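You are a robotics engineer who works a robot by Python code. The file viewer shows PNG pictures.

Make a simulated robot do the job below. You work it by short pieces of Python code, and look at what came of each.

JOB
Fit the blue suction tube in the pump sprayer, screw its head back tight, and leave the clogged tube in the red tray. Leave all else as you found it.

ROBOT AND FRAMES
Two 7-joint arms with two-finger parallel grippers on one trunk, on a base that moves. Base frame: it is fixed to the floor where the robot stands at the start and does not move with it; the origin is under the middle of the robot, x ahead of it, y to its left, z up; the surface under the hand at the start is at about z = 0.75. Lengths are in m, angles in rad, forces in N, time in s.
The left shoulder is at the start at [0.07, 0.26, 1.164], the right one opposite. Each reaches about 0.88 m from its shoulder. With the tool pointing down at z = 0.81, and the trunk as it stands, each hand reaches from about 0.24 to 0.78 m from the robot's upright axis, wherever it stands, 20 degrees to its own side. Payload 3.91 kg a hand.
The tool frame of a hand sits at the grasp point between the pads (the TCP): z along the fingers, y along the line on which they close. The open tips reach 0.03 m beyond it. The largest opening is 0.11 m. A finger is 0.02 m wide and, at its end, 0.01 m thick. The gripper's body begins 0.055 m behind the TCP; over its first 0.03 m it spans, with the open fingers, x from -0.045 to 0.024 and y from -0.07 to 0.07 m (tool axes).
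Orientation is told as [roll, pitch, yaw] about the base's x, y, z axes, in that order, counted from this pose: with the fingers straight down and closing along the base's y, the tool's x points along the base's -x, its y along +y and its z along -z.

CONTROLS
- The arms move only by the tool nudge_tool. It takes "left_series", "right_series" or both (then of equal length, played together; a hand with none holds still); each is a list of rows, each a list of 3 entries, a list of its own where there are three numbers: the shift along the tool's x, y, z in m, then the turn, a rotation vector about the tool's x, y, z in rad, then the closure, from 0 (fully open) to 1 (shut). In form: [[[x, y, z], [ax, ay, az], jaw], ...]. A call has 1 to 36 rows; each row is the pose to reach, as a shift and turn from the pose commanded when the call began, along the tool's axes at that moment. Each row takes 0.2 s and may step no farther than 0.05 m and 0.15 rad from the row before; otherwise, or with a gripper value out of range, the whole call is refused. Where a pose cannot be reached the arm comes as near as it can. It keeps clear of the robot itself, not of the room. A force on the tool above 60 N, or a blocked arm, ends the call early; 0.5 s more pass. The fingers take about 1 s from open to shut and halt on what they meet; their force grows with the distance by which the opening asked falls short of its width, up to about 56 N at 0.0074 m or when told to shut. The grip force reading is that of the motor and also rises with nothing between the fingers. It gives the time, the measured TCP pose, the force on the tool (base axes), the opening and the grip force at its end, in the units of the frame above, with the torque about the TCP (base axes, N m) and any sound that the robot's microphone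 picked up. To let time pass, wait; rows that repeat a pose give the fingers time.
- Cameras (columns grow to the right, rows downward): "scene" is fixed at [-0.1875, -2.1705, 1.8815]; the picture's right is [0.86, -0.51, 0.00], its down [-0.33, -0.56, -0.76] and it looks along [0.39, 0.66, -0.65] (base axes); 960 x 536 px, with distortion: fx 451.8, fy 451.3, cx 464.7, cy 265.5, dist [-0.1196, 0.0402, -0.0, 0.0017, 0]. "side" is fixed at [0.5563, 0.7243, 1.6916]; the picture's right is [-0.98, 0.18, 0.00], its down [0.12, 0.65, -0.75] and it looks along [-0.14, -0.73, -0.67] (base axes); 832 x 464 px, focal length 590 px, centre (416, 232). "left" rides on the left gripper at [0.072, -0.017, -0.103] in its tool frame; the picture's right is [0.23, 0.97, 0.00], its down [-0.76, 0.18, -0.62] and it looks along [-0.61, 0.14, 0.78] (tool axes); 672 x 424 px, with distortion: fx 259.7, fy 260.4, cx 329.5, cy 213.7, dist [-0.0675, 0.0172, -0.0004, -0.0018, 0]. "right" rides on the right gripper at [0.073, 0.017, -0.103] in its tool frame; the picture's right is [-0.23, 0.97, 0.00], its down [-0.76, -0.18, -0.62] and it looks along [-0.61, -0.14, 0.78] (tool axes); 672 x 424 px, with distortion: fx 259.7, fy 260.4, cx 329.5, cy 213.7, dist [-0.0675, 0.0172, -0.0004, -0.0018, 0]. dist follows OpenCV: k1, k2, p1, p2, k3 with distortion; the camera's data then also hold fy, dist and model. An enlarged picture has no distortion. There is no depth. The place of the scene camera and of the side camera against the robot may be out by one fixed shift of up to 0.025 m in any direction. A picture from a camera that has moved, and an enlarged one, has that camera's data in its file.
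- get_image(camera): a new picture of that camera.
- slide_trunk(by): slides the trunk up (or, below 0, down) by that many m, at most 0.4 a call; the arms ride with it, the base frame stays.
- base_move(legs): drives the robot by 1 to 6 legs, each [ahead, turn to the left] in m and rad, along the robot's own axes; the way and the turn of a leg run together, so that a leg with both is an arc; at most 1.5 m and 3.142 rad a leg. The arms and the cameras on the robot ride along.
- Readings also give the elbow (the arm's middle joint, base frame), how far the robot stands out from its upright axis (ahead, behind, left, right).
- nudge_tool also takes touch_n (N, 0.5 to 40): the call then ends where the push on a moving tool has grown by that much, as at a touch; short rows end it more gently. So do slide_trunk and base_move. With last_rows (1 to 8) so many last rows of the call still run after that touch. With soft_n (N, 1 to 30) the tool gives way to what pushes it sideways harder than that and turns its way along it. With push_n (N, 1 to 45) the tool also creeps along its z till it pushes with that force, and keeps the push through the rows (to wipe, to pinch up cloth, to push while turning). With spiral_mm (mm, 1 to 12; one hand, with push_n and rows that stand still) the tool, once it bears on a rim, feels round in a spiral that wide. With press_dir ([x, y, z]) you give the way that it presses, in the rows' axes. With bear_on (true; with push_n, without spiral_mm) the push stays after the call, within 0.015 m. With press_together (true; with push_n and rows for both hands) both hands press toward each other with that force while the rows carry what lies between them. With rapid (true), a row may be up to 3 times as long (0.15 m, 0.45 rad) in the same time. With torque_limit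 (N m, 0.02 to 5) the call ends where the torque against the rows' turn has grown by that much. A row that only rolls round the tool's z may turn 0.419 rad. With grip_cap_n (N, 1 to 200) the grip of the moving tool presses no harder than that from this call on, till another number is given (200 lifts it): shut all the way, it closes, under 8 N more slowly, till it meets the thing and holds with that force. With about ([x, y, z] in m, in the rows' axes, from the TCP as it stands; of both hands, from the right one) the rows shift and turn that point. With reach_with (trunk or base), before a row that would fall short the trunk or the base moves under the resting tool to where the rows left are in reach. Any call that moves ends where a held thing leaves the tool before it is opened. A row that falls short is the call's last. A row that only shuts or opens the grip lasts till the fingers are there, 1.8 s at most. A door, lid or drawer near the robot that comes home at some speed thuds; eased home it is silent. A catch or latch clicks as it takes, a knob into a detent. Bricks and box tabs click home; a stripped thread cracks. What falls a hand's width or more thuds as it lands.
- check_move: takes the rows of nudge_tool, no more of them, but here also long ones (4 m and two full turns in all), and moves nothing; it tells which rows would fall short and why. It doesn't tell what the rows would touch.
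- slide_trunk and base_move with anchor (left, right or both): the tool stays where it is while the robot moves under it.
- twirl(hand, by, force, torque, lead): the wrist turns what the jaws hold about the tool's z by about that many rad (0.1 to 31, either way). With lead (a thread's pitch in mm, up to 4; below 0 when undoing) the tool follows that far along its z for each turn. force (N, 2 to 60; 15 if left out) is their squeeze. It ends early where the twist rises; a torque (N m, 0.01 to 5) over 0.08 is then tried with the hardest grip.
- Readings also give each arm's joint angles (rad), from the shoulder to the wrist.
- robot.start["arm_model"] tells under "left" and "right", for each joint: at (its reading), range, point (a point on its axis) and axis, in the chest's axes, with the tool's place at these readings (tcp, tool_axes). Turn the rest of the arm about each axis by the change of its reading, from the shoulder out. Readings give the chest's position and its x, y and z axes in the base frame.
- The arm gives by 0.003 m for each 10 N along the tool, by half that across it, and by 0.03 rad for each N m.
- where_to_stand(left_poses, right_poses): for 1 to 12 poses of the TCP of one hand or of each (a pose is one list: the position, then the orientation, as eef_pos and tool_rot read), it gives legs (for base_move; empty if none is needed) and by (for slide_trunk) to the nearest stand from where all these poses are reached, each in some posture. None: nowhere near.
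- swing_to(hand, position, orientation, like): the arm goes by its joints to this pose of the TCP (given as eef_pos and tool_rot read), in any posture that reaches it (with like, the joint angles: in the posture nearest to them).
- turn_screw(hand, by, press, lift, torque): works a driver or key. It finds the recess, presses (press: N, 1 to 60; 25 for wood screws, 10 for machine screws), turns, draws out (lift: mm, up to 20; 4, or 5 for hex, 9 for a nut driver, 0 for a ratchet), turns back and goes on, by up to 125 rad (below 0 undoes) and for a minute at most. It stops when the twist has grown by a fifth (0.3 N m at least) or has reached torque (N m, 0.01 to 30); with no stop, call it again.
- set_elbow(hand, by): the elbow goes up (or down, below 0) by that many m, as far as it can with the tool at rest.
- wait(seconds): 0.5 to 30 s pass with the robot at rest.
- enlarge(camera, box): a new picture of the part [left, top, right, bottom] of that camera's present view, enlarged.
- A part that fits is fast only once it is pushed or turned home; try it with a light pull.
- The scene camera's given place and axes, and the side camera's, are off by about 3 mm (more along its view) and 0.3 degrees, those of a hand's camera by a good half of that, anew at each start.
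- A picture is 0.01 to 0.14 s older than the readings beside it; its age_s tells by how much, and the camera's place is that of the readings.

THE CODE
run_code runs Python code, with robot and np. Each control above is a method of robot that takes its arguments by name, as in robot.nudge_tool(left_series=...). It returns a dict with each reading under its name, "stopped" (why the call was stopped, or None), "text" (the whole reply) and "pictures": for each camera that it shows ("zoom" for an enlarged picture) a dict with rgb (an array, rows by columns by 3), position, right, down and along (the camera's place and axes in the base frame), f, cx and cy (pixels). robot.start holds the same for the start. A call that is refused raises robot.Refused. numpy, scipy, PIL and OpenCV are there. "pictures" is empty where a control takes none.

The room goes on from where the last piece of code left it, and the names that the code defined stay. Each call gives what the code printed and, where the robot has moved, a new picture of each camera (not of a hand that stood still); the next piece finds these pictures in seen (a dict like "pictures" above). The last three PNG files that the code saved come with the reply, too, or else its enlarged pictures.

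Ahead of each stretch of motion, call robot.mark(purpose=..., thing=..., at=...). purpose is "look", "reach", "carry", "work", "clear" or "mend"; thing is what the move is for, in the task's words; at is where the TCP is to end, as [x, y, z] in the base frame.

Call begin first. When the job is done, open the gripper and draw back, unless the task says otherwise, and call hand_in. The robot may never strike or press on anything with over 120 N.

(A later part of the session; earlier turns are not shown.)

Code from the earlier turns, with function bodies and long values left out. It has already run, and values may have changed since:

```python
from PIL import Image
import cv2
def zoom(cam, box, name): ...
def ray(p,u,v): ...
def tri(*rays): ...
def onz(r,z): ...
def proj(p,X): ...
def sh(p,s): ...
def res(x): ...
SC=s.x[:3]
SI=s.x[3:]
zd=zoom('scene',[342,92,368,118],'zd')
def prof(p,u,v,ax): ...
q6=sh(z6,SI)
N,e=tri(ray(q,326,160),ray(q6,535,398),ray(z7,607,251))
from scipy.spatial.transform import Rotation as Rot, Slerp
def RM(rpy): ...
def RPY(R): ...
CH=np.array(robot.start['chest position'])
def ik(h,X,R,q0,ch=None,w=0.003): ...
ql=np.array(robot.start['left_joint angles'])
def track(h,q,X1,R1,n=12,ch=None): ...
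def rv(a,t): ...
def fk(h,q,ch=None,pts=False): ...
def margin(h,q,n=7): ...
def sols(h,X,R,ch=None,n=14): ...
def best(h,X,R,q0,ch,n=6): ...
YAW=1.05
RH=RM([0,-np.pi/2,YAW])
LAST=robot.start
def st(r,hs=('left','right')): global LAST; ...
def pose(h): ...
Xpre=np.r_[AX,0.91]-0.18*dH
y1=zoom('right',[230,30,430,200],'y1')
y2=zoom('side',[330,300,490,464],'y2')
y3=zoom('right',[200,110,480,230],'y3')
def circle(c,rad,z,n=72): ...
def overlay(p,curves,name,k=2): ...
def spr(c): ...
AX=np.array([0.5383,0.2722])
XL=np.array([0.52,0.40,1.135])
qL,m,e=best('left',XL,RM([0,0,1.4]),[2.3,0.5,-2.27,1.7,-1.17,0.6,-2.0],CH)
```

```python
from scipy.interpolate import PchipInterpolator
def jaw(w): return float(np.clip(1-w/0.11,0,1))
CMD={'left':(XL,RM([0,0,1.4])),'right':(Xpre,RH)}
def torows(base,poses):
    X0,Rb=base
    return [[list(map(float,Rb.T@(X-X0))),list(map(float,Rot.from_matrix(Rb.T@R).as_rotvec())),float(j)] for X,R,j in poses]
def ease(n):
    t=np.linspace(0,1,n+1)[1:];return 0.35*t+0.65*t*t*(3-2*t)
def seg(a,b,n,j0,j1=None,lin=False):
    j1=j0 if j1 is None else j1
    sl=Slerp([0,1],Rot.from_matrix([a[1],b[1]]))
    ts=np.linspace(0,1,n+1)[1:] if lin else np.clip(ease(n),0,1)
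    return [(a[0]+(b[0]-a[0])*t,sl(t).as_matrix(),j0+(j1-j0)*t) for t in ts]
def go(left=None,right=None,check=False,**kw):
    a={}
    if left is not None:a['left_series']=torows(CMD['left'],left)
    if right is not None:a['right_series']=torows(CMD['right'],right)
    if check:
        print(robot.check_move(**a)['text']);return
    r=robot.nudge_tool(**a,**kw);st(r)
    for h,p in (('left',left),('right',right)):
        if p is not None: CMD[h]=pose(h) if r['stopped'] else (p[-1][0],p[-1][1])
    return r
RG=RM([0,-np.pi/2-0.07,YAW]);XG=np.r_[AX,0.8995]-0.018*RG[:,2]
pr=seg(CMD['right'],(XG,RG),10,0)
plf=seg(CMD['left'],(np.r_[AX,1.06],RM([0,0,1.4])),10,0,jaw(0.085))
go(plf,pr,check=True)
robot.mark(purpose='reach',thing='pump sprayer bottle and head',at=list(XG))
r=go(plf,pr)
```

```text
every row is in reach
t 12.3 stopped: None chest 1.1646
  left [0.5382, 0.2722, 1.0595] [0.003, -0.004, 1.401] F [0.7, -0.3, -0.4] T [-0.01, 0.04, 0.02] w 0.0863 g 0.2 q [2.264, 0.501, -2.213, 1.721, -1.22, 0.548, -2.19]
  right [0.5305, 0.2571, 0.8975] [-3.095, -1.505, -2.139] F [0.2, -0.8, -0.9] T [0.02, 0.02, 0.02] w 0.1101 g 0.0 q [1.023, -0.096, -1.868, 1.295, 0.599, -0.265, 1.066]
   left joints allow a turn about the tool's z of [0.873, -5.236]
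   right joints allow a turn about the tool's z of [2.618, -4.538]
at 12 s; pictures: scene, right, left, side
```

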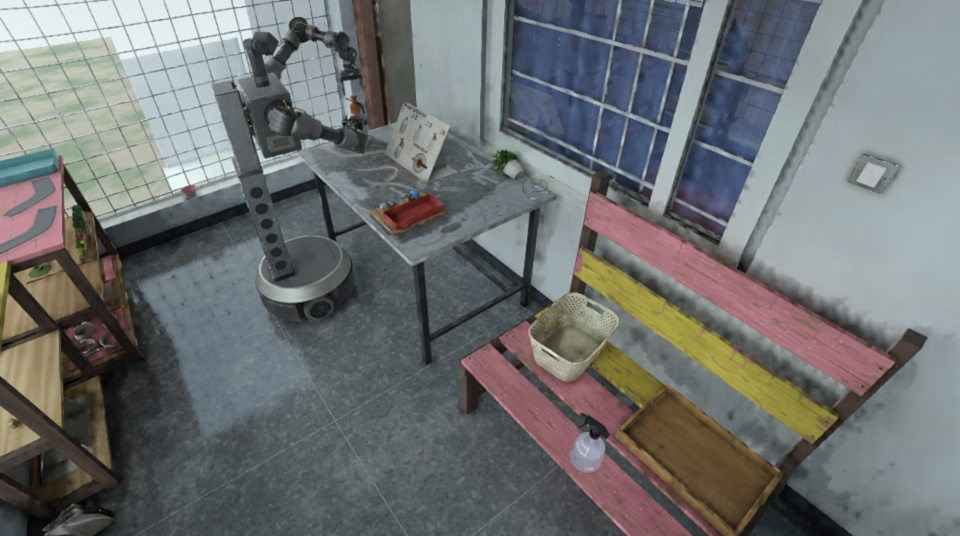

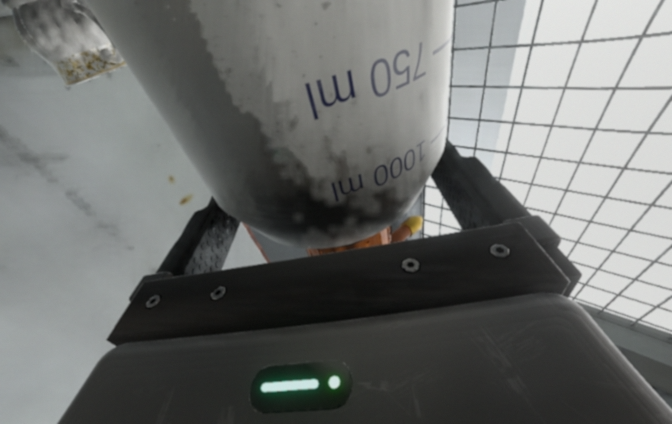

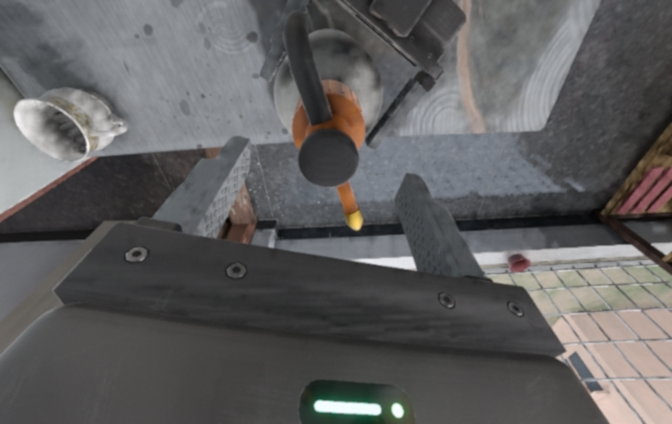

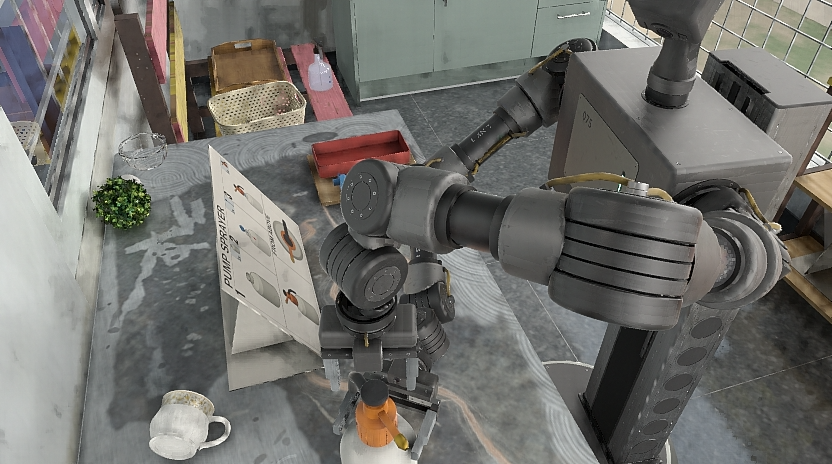

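```python
r=go(right=[(XG,RG,1.0)],grip_cap_n=40)
def fing(h,zs=(0.03,0.02,0.01,0,-.01)):
    X,R=pose(h);w=LAST[h+'_width']/2
    return X+np.array([[x,y,z] for x in (-.01,.01) for y in (-w,w) for z in zs])@R.T
def spr(c,dz=0): return [circle(c,0.057,0.8745),circle(c,0.047,0.900),circle(c,0.028,0.9225+dz),circle(c,0.028,0.966+dz),circle(c,0.019,1.0135+dz),circle(c,0.019,1.008+dz)]
y1=zoom('left',[220,0,460,240],'y1');overlay(y1,spr(AX)+[fing('left'),fing('right')],'y1')
y2=zoom('side',[320,350,450,464],'y2');overlay(sh(y2,SI),spr(AX)+[fing('left'),fing('right')],'y2')
y3=zoom('scene',[330,80,385,160],'y3')
```

```text
t 13.1 stopped: None chest 1.1646
  left [0.538, 0.2722, 1.0598] [0.001, -0.004, 1.401] F [0.2, -0.4, 0.6] T [-0.03, -0.01, -0.03] w 0.0863 g 0.1 q [2.264, 0.501, -2.213, 1.723, -1.22, 0.548, -2.19]
  right [0.5303, 0.2573, 0.8975] [-3.09, -1.505, -2.143] F [-0.4, 0.6, 0.0] T [-0.04, -0.03, 0.01] w 0.1005 g 36.7 q [1.023, -0.096, -1.868, 1.293, 0.597, -0.265, 1.066]
   left_mean force [0.02, -0.13, 0.09]
   right_mean force [-0.18, -0.07, 0.25]
   right joints allow a turn about the tool's z of [2.618, -4.538]
at 13 s; pictures: scene, right, side, y1.png, y2.png, y3.png
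```

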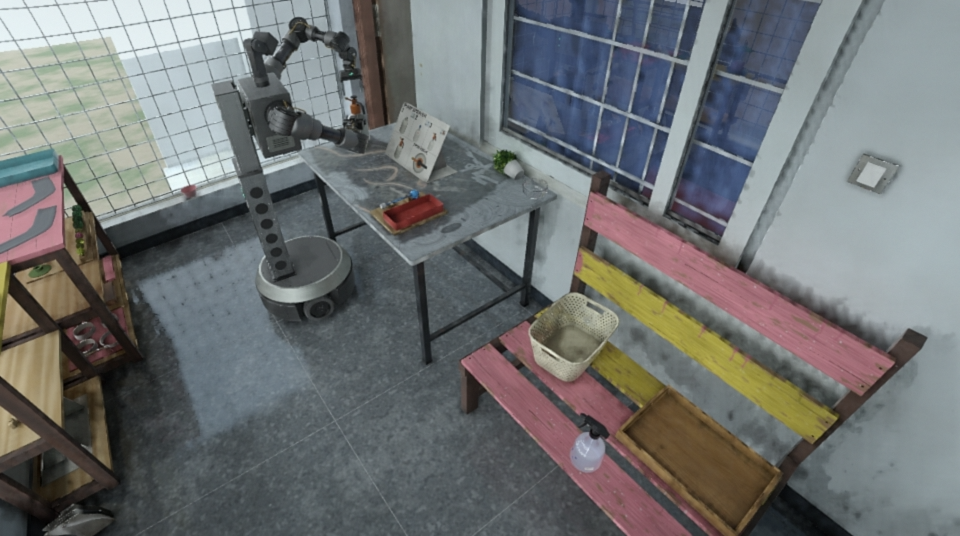

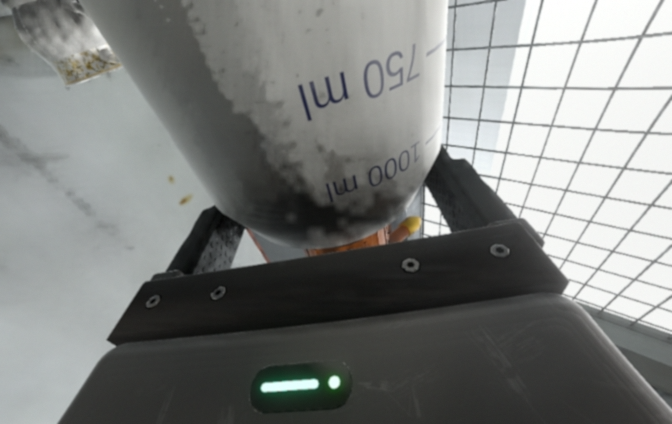

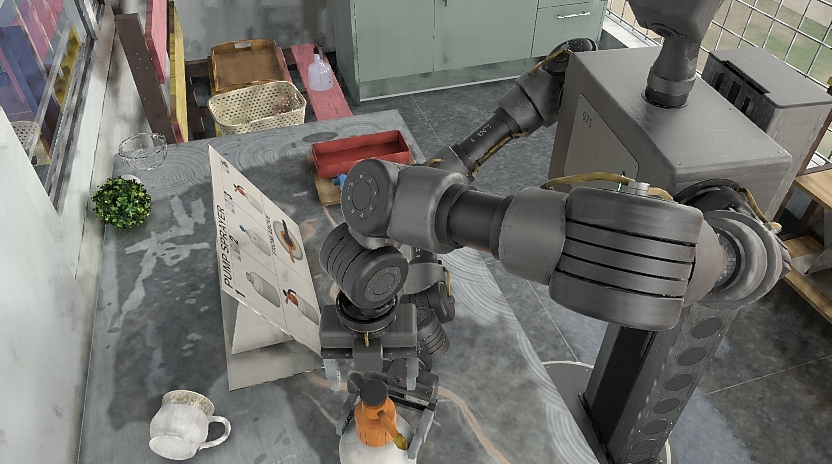

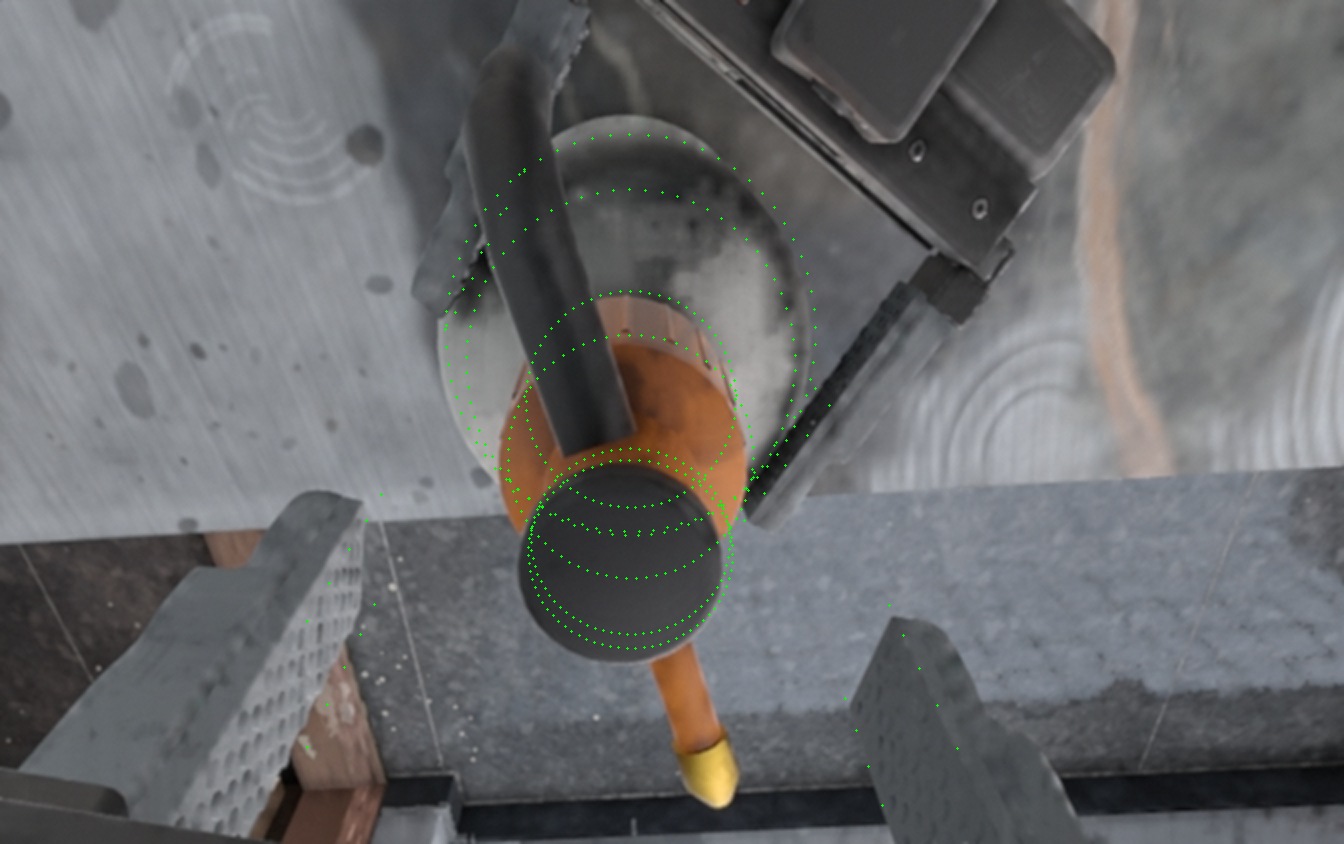

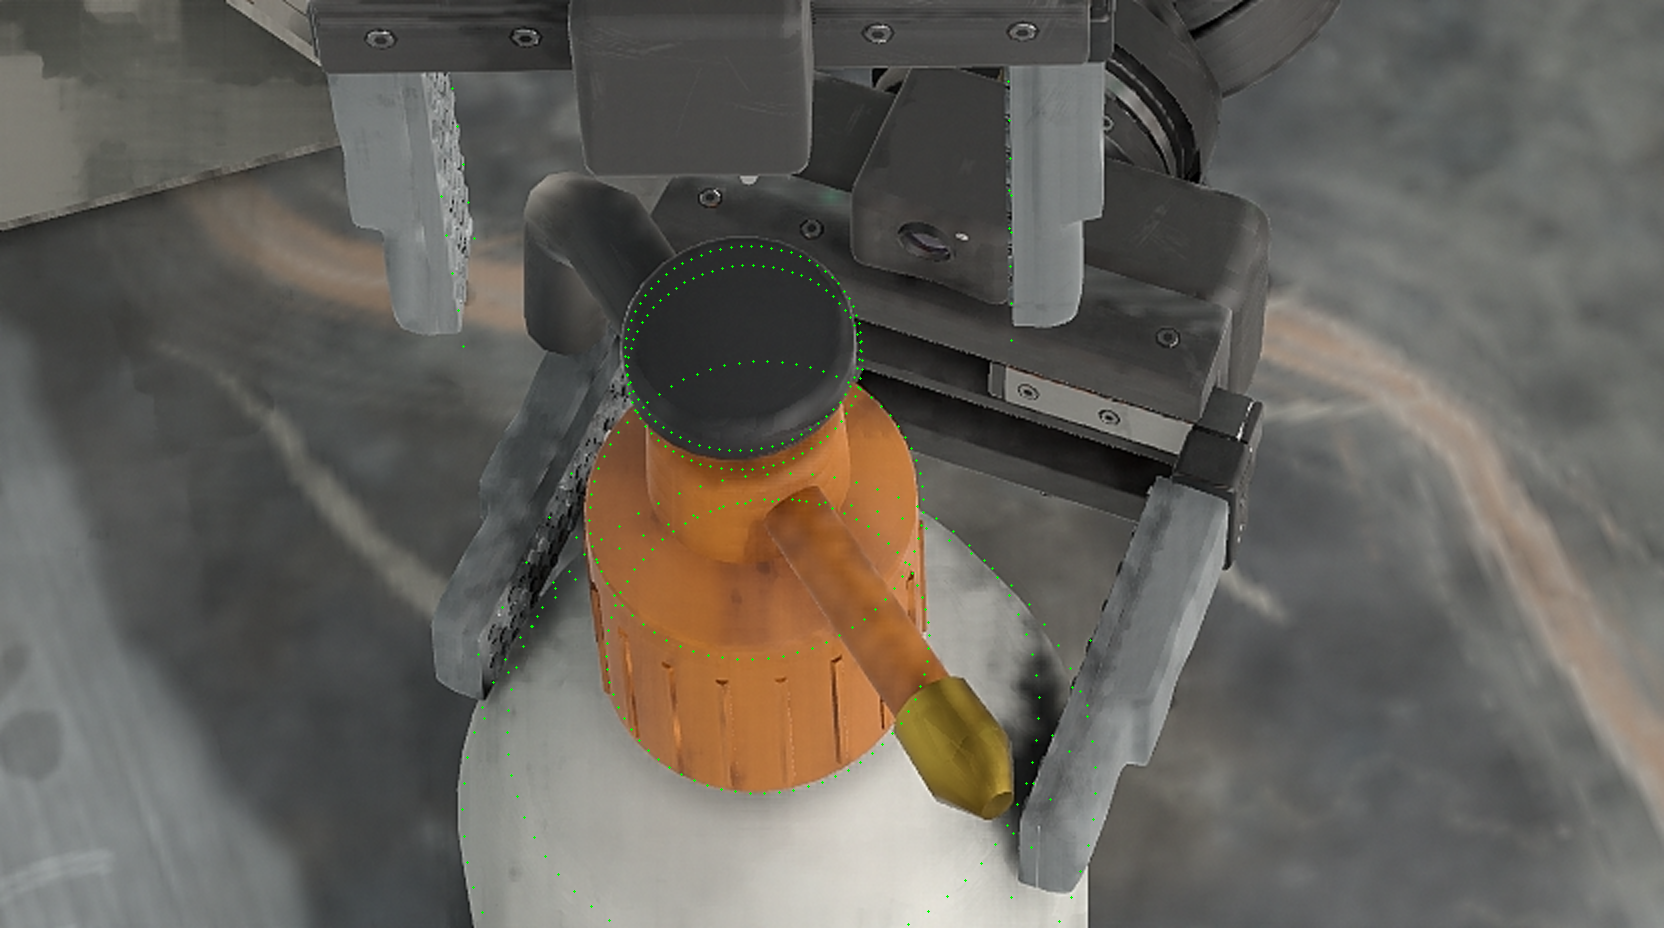

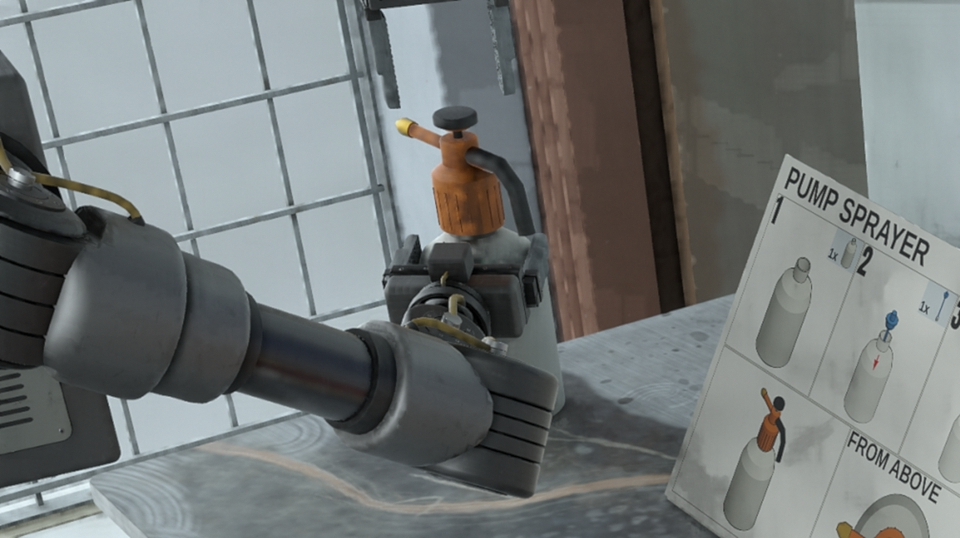

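```python
for u,v in [(775,52),(872,140),(822,98)]:
    P=onz(ray(y1,u/2,v/2),0.938);print('box',P,np.linalg.norm(P[:2]-AX))
AL=np.array([0.5390,0.2730]);ZG=0.968
def LP(z,yaw,c=None): return (np.r_[AL if c is None else c,z],RM([0,0,yaw]))
robot.mark(purpose='reach',thing='sprayer head',at=[*AL,ZG])
r=go(left=seg(CMD['left'],LP(ZG,1.4),7,jaw(0.085)))
if not r['stopped']:
    r=go(left=[(*LP(ZG,1.4),1.0)],grip_cap_n=50)
y1=zoom('left',[200,20,480,300],'y1');overlay(y1,spr(AL)[2:]+[fing('left')],'y1')
```

```text
box [0.5136 0.1966 0.938 ] 0.07952759342373668
box [0.4907 0.2098 0.938 ] 0.07850958857682747
box [0.5027 0.2034 0.938 ] 0.07751012199637454
t 15.0 stopped: None chest 1.1649
  left [0.5394, 0.2732, 0.9677] [0.003, -0.004, 1.401] F [0.5, -0.4, -0.8] T [-0.02, -0.02, -0.02] w 0.0863 g 0.1 q [2.065, 0.538, -2.185, 1.765, -1.157, 0.347, -2.143]
  right [0.5305, 0.2574, 0.8975] [-3.089, -1.506, -2.145] F [-0.3, 0.5, 1.1] T [0.02, -0.01, -0.02] w 0.1005 g 36.9 q [1.023, -0.098, -1.868, 1.292, 0.597, -0.264, 1.068]
   left joints allow a turn about the tool's z of [0.873, -5.236]
t 16.3 stopped: None chest 1.1649
  left [0.54, 0.2722, 0.9672] [0.003, -0.004, 1.401] F [0.6, -0.8, -0.6] T [0.01, -0.03, -0.02] w 0.0553 g 48.6 q [2.063, 0.538, -2.185, 1.765, -1.157, 0.347, -2.143]
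  right [0.5304, 0.2575, 0.8976] [-3.091, -1.504, -2.138] F [-0.3, 0.2, 1.0] T [0.01, 0.0, 0.0] w 0.1004 g 36.7 q [1.023, -0.098, -1.868, 1.292, 0.597, -0.264, 1.068]
   left_mean force [-0.01, -0.15, 0.0]
   right_mean force [-0.03, 0.19, 0.52]
   left joints allow a turn about the tool's z of [0.873, -5.236]
at 16 s; pictures: scene, left, side, y1.png
```

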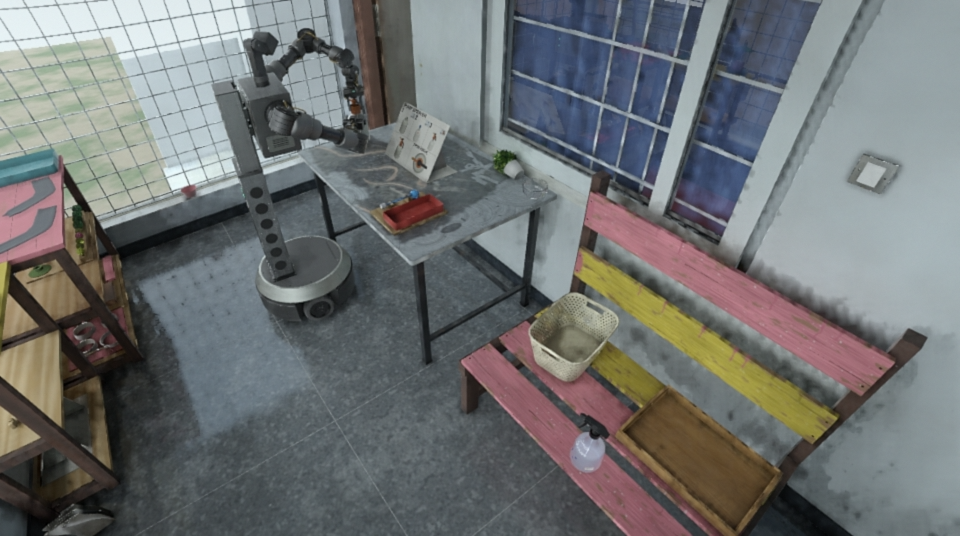

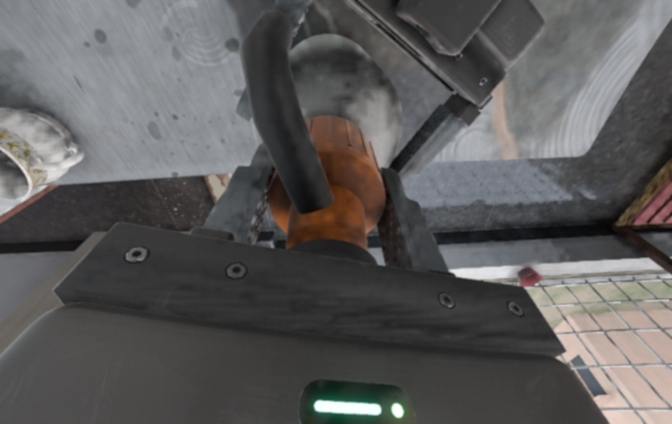

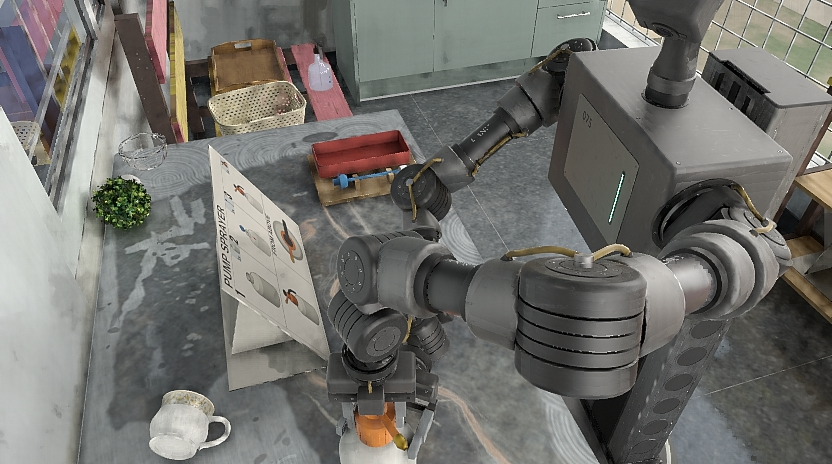

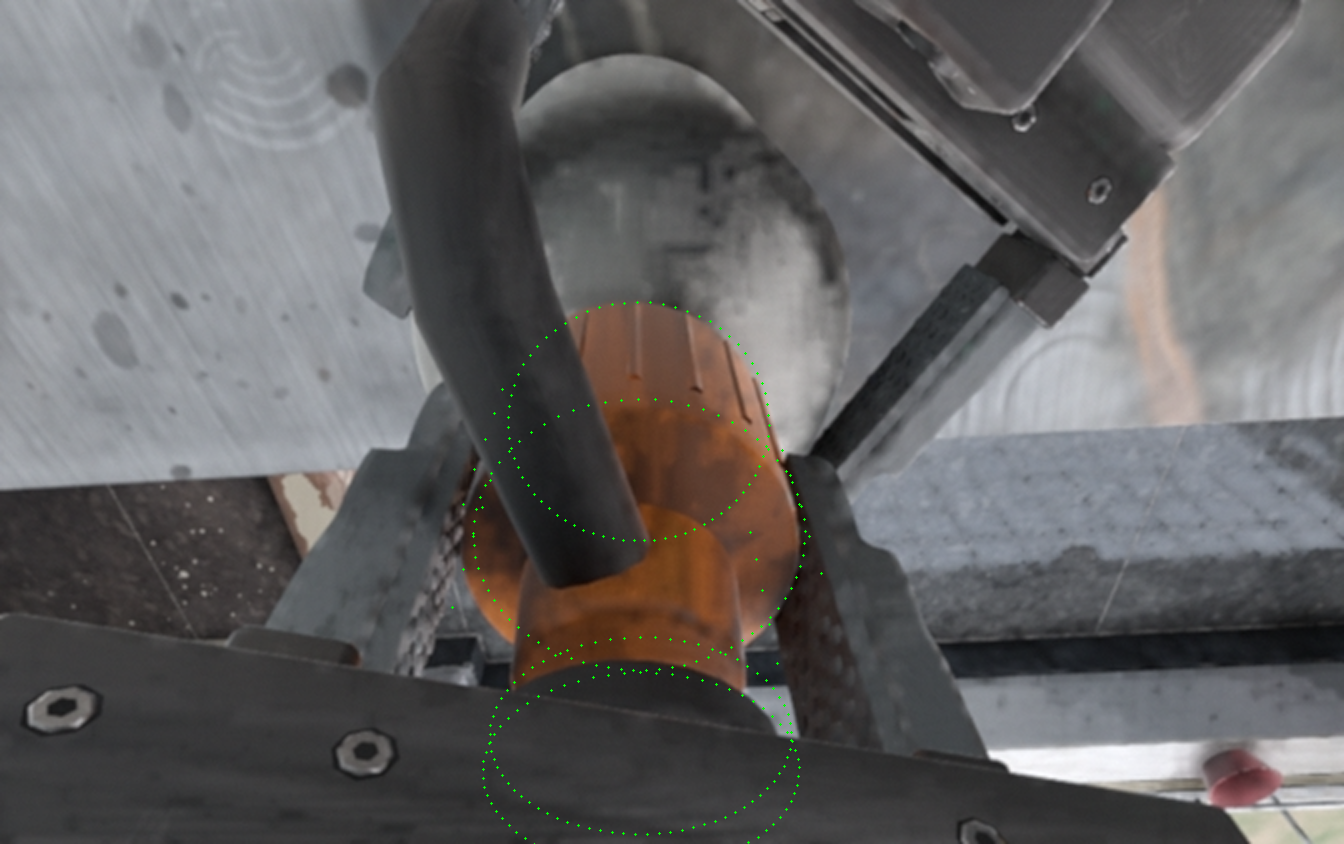

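```python
ys=sh(y2,SI)
P,e=tri(ray(y1,1003/2,110/2),ray(ys,1008/2,240/2));print('box',P,e,np.linalg.norm(P[:2]-AL))
robot.mark(purpose='work',thing='sprayer head',at=[*AL,ZG+0.002])
yawL=1.4;zL=ZG
def turn(d,n,pitch=0.003,lin=False,dz=0,**kw):
    global yawL,zL
    ts=np.linspace(0,1,n+1)[1:] if lin else ease(n)
    c=CMD['left'][0][:2] if kw.pop('here',False) else AL
    ps=[(*LP(zL+(pitch*d/(2*np.pi)+dz)*t,yawL+d*t,c),1.0) for t in ts]
    q7=LAST['left_joint angles'][6]
    r=go(left=ps,**kw)
    if r['stopped'] or 'push_n' in kw or 'soft_n' in kw:
        est=yawL+r['left_joint angles'][6]-q7;y=r['left_tool_rot'][2]
        yawL=y+2*np.pi*round((est-y)/(2*np.pi));zL=r['left_eef_pos'][2];CMD['left']=pose('left')
    else: yawL+=d;zL+=pitch*d/(2*np.pi)+dz
    print('yawL',yawL,'zL',zL);return r
r=turn(0.12,4,lin=True,torque_limit=2.5)
```

```text
box [0.4859 0.2087 0.9355] [0.0014, 0.0014] 0.08343696716486648
t 17.6 stopped: None chest 1.1649
  left [0.5395, 0.2722, 0.9672] [0.004, -0.003, 1.477] F [-0.6, -0.7, 0.4] T [0.07, -0.01, -1.45] w 0.0551 g 49.3 q [2.058, 0.541, -2.173, 1.765, -1.168, 0.344, -2.07]
  right [0.5292, 0.2567, 0.8986] [-3.014, -1.502, -2.176] F [1.8, 0.7, 3.2] T [-0.11, -0.24, 1.36] w 0.0991 g 30.8 q [1.04, -0.087, -1.871, 1.29, 0.572, -0.216, 1.093]
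   left joints allow a turn about the tool's z of [1.047, -5.061]
yawL 1.52 zL 0.968057295779513
at 18 s; pictures: scene, right, left, side
```

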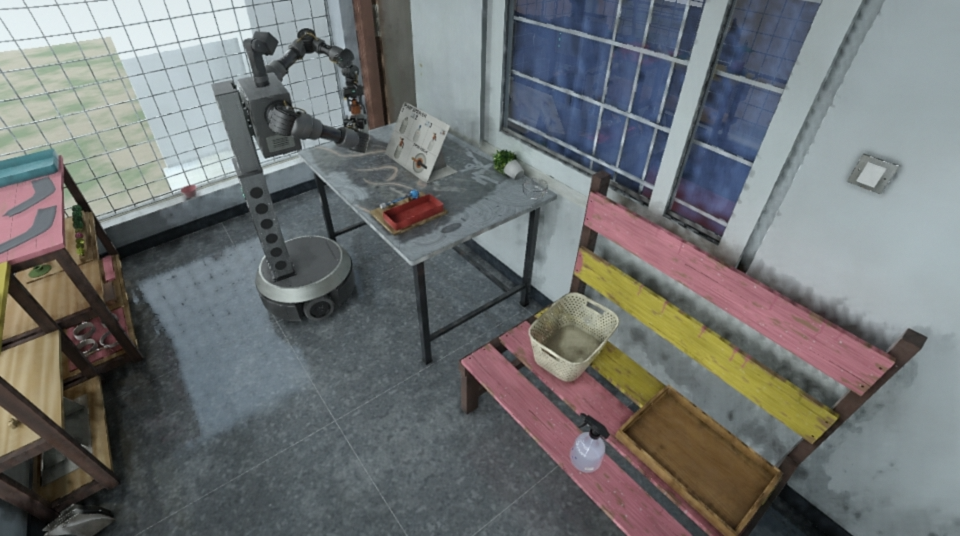

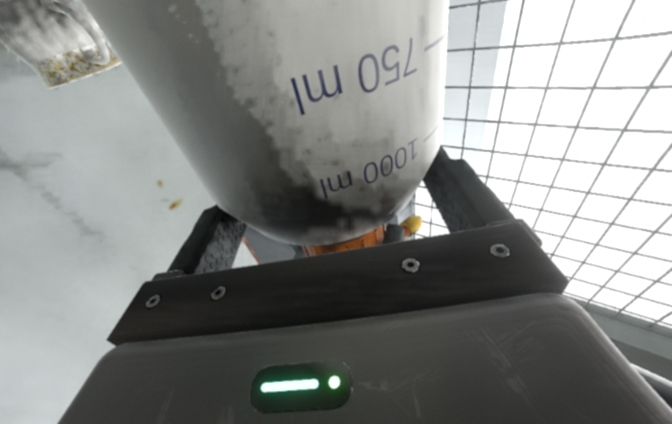

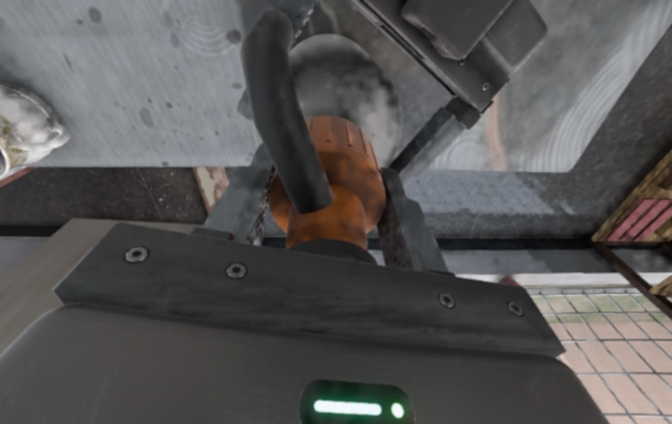

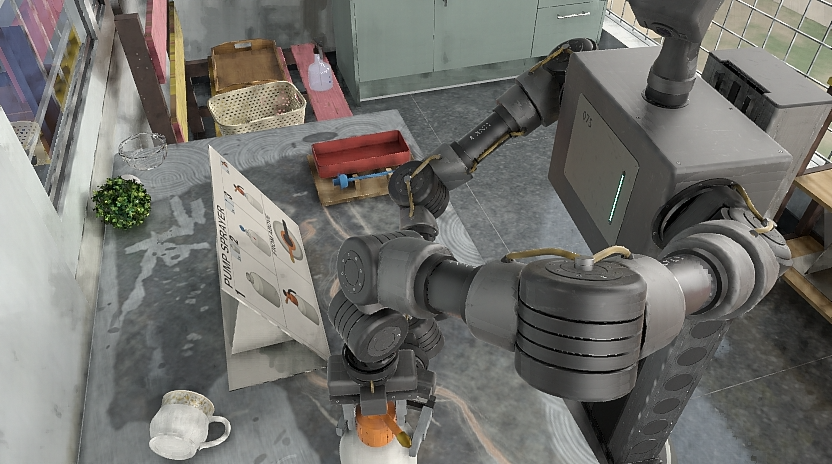

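```python
r=go(right=[(XG,RG,1.0)],grip_cap_n=200)
r=turn(0.2,5,lin=True,torque_limit=1.5)
```

```text
t 18.1 stopped: None chest 1.1649
  left [0.5395, 0.2722, 0.9672] [0.004, -0.003, 1.477] F [-0.9, -1.2, -0.6] T [0.0, 0.04, -1.42] w 0.0551 g 49.0 q [2.058, 0.541, -2.173, 1.765, -1.168, 0.344, -2.07]
  right [0.5292, 0.2566, 0.8987] [-3.026, -1.501, -2.164] F [0.8, 1.3, 2.9] T [-0.09, -0.25, 1.4] w 0.0991 g 54.7 q [1.038, -0.087, -1.871, 1.29, 0.574, -0.216, 1.093]
   left_mean force [-0.53, -0.37, 0.11]
   right_mean force [1.05, 0.5, 2.51]
   right joints allow a turn about the tool's z of [2.618, -4.538]
t 19.4 stopped: None chest 1.1649
  left [0.5372, 0.2745, 0.9683] [0.004, -0.006, 1.651] F [-1.2, 3.6, -0.5] T [0.03, -0.07, -2.04] w 0.0553 g 50.2 q [2.047, 0.55, -2.152, 1.761, -1.19, 0.337, -1.904]
  right [0.5294, 0.2551, 0.9005] [-3.117, -1.5, -2.056] F [0.9, -2.8, 5.2] T [-0.05, -0.08, 1.99] w 0.099 g 53.8 q [1.042, -0.082, -1.871, 1.288, 0.565, -0.195, 1.108]
   left joints allow a turn about the tool's z of [1.222, -4.887]
yawL 1.72 zL 0.9681527887453681
at 19 s; pictures: scene, right, left, side
```

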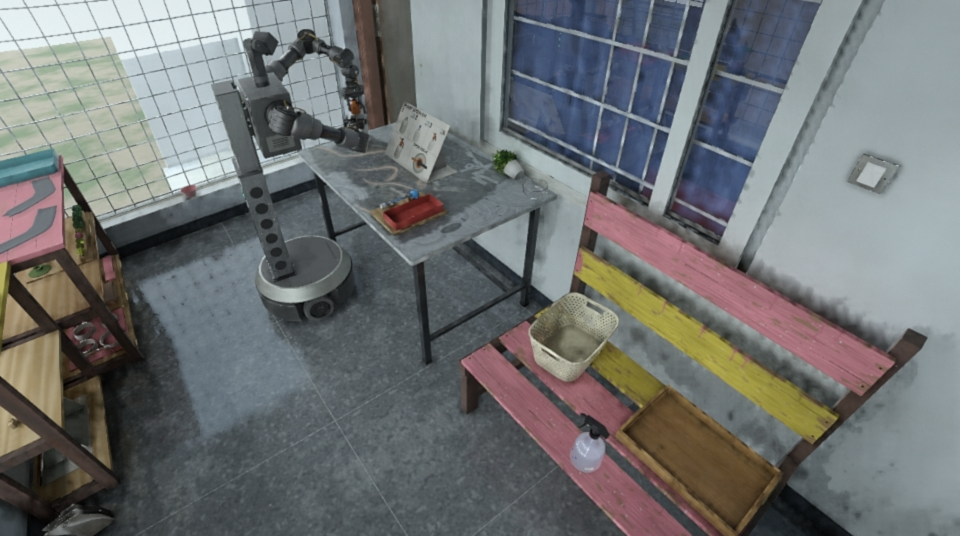

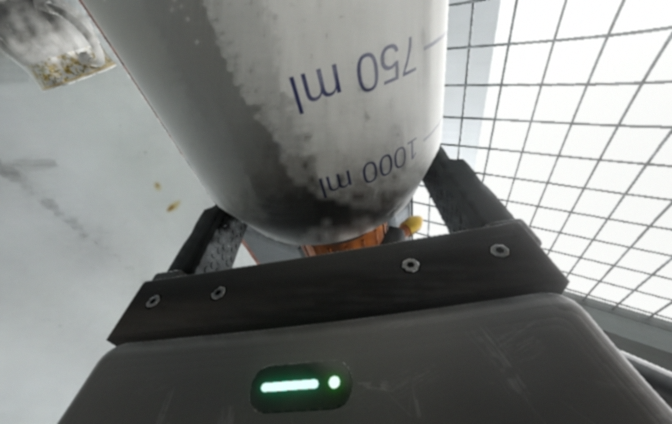

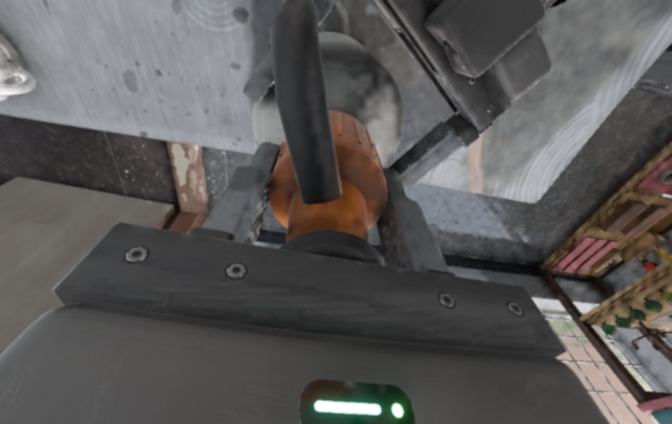

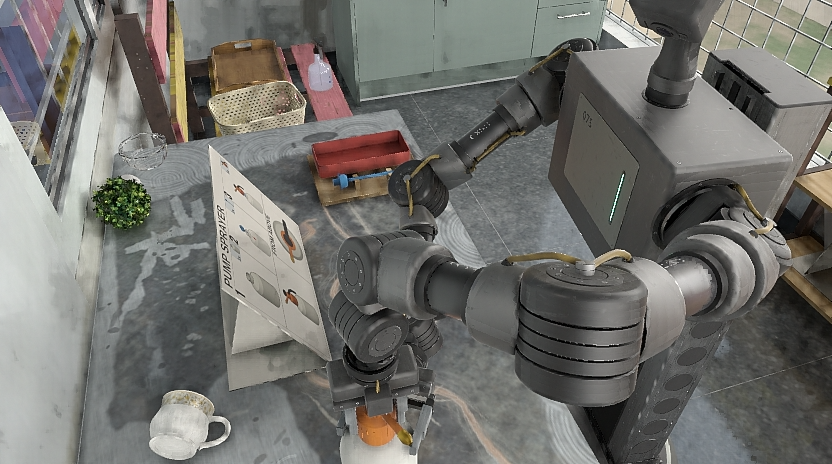

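```python
c1=zoom('scene',[420,122,446,156],'c1')
c2=zoom('side',[210,150,320,340],'c2')
A_=np.array([0.7478,0.0449,1.0152]);B_=np.array([0.7973,-0.371,1.0139]);D_=np.array([0.5994,0.0249,0.7515])
def rect(p,name,W=1400,Hh=1000):
    u,v=np.meshgrid(np.linspace(0,1,W),np.linspace(0,1,Hh))
    P=A_+u[...,None]*(B_-A_)+v[...,None]*(D_-A_)
    m=proj(p,P).astype(np.float32)
    Image.fromarray(cv2.remap(p['rgb'],m[...,0],m[...,1],cv2.INTER_CUBIC)).save(name+'.png')
rect(sh(c1,SC),'c1')
c3=zoom('side',[215,170,285,225],'c2');rect(sh(c3,SI),'c2')
c4=zoom('scene',[340,88,372,125],'c4')
```

```text
at 19 s; pictures: c1.png, c2.png, c4.png
```

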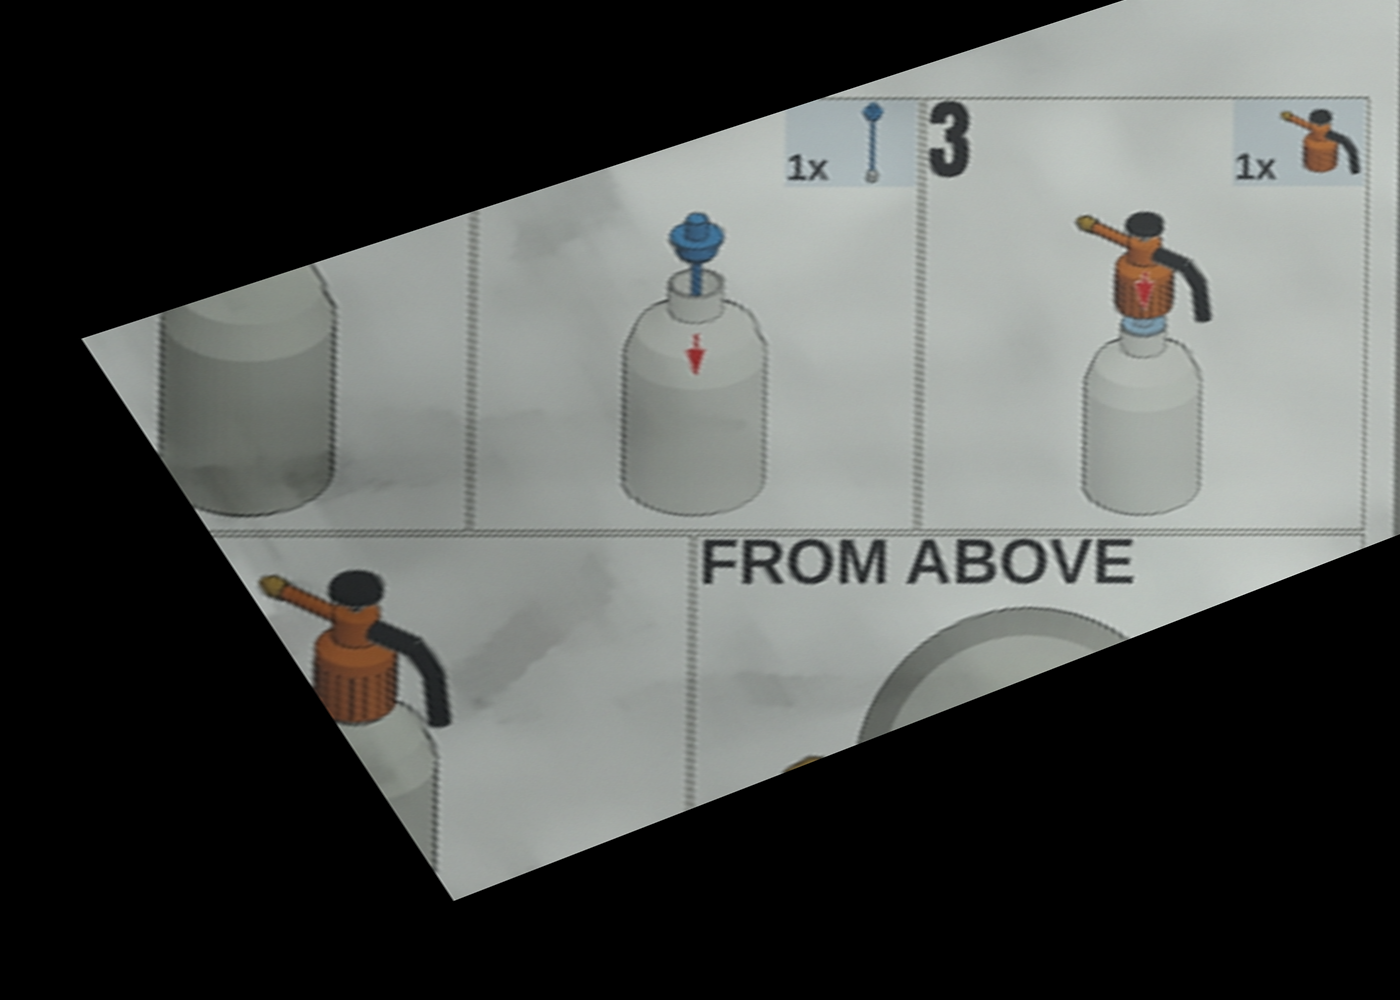

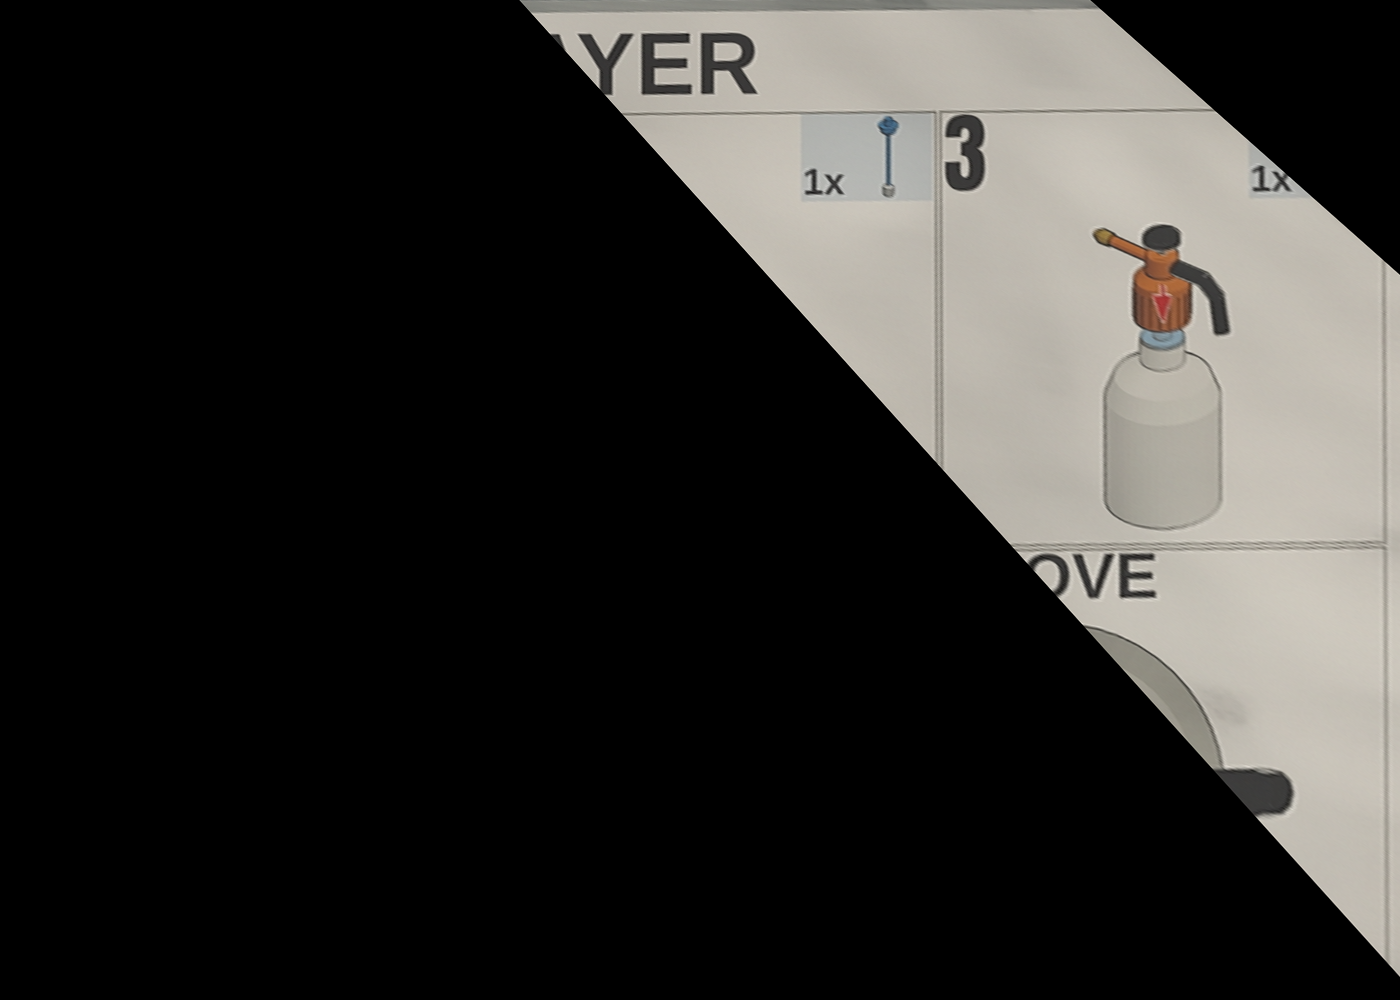

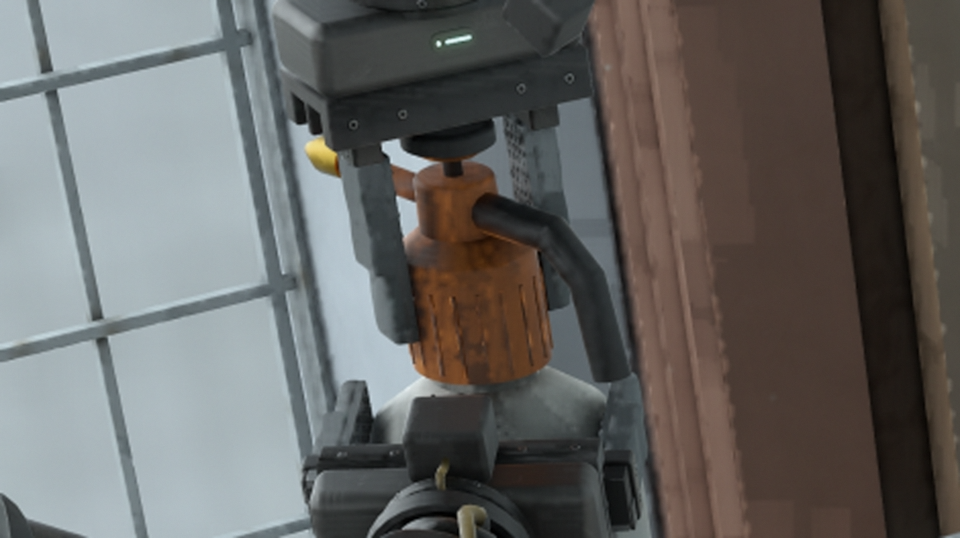

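```python
r=go(left=[(*CMD['left'],1.0)],grip_cap_n=200)
r=turn(0.15,5,lin=True,torque_limit=1.5)
```

```text
t 19.8 stopped: None chest 1.1649
  left [0.5367, 0.2749, 0.9682] [0.0, -0.001, 1.657] F [0.0, 3.3, -0.2] T [0.04, 0.12, -2.0] w 0.0549 g 47.7 q [2.047, 0.555, -2.15, 1.766, -1.189, 0.333, -1.897]
  right [0.529, 0.2555, 0.9004] [-3.063, -1.498, -2.108] F [0.3, -3.4, 5.2] T [-0.03, -0.21, 1.95] w 0.099 g 53.0 q [1.042, -0.082, -1.871, 1.288, 0.565, -0.197, 1.105]
   left_mean force [-1.26, 3.11, 0.36]
   right_mean force [1.12, -2.67, 5.12]
   left joints allow a turn about the tool's z of [1.222, -4.887]
t 21.2 stopped: None chest 1.1649
  left [0.538, 0.2727, 0.967] [0.004, 0.0, 1.815] F [-0.3, -3.5, 0.0] T [-0.04, -0.15, -1.7] w 0.0544 g 45.6 q [2.033, 0.557, -2.128, 1.756, -1.204, 0.335, -1.747]
  right [0.5291, 0.2564, 0.8989] [-3.049, -1.5, -2.128] F [0.7, 1.2, 5.2] T [-0.08, -0.12, 1.72] w 0.0992 g 53.5 q [1.042, -0.087, -1.871, 1.285, 0.567, -0.202, 1.101]
   left joints allow a turn about the tool's z of [1.396, -4.712]
yawL 1.8699999999999999 zL 0.9682244084697595
at 21 s; pictures: scene, right, left, side
```

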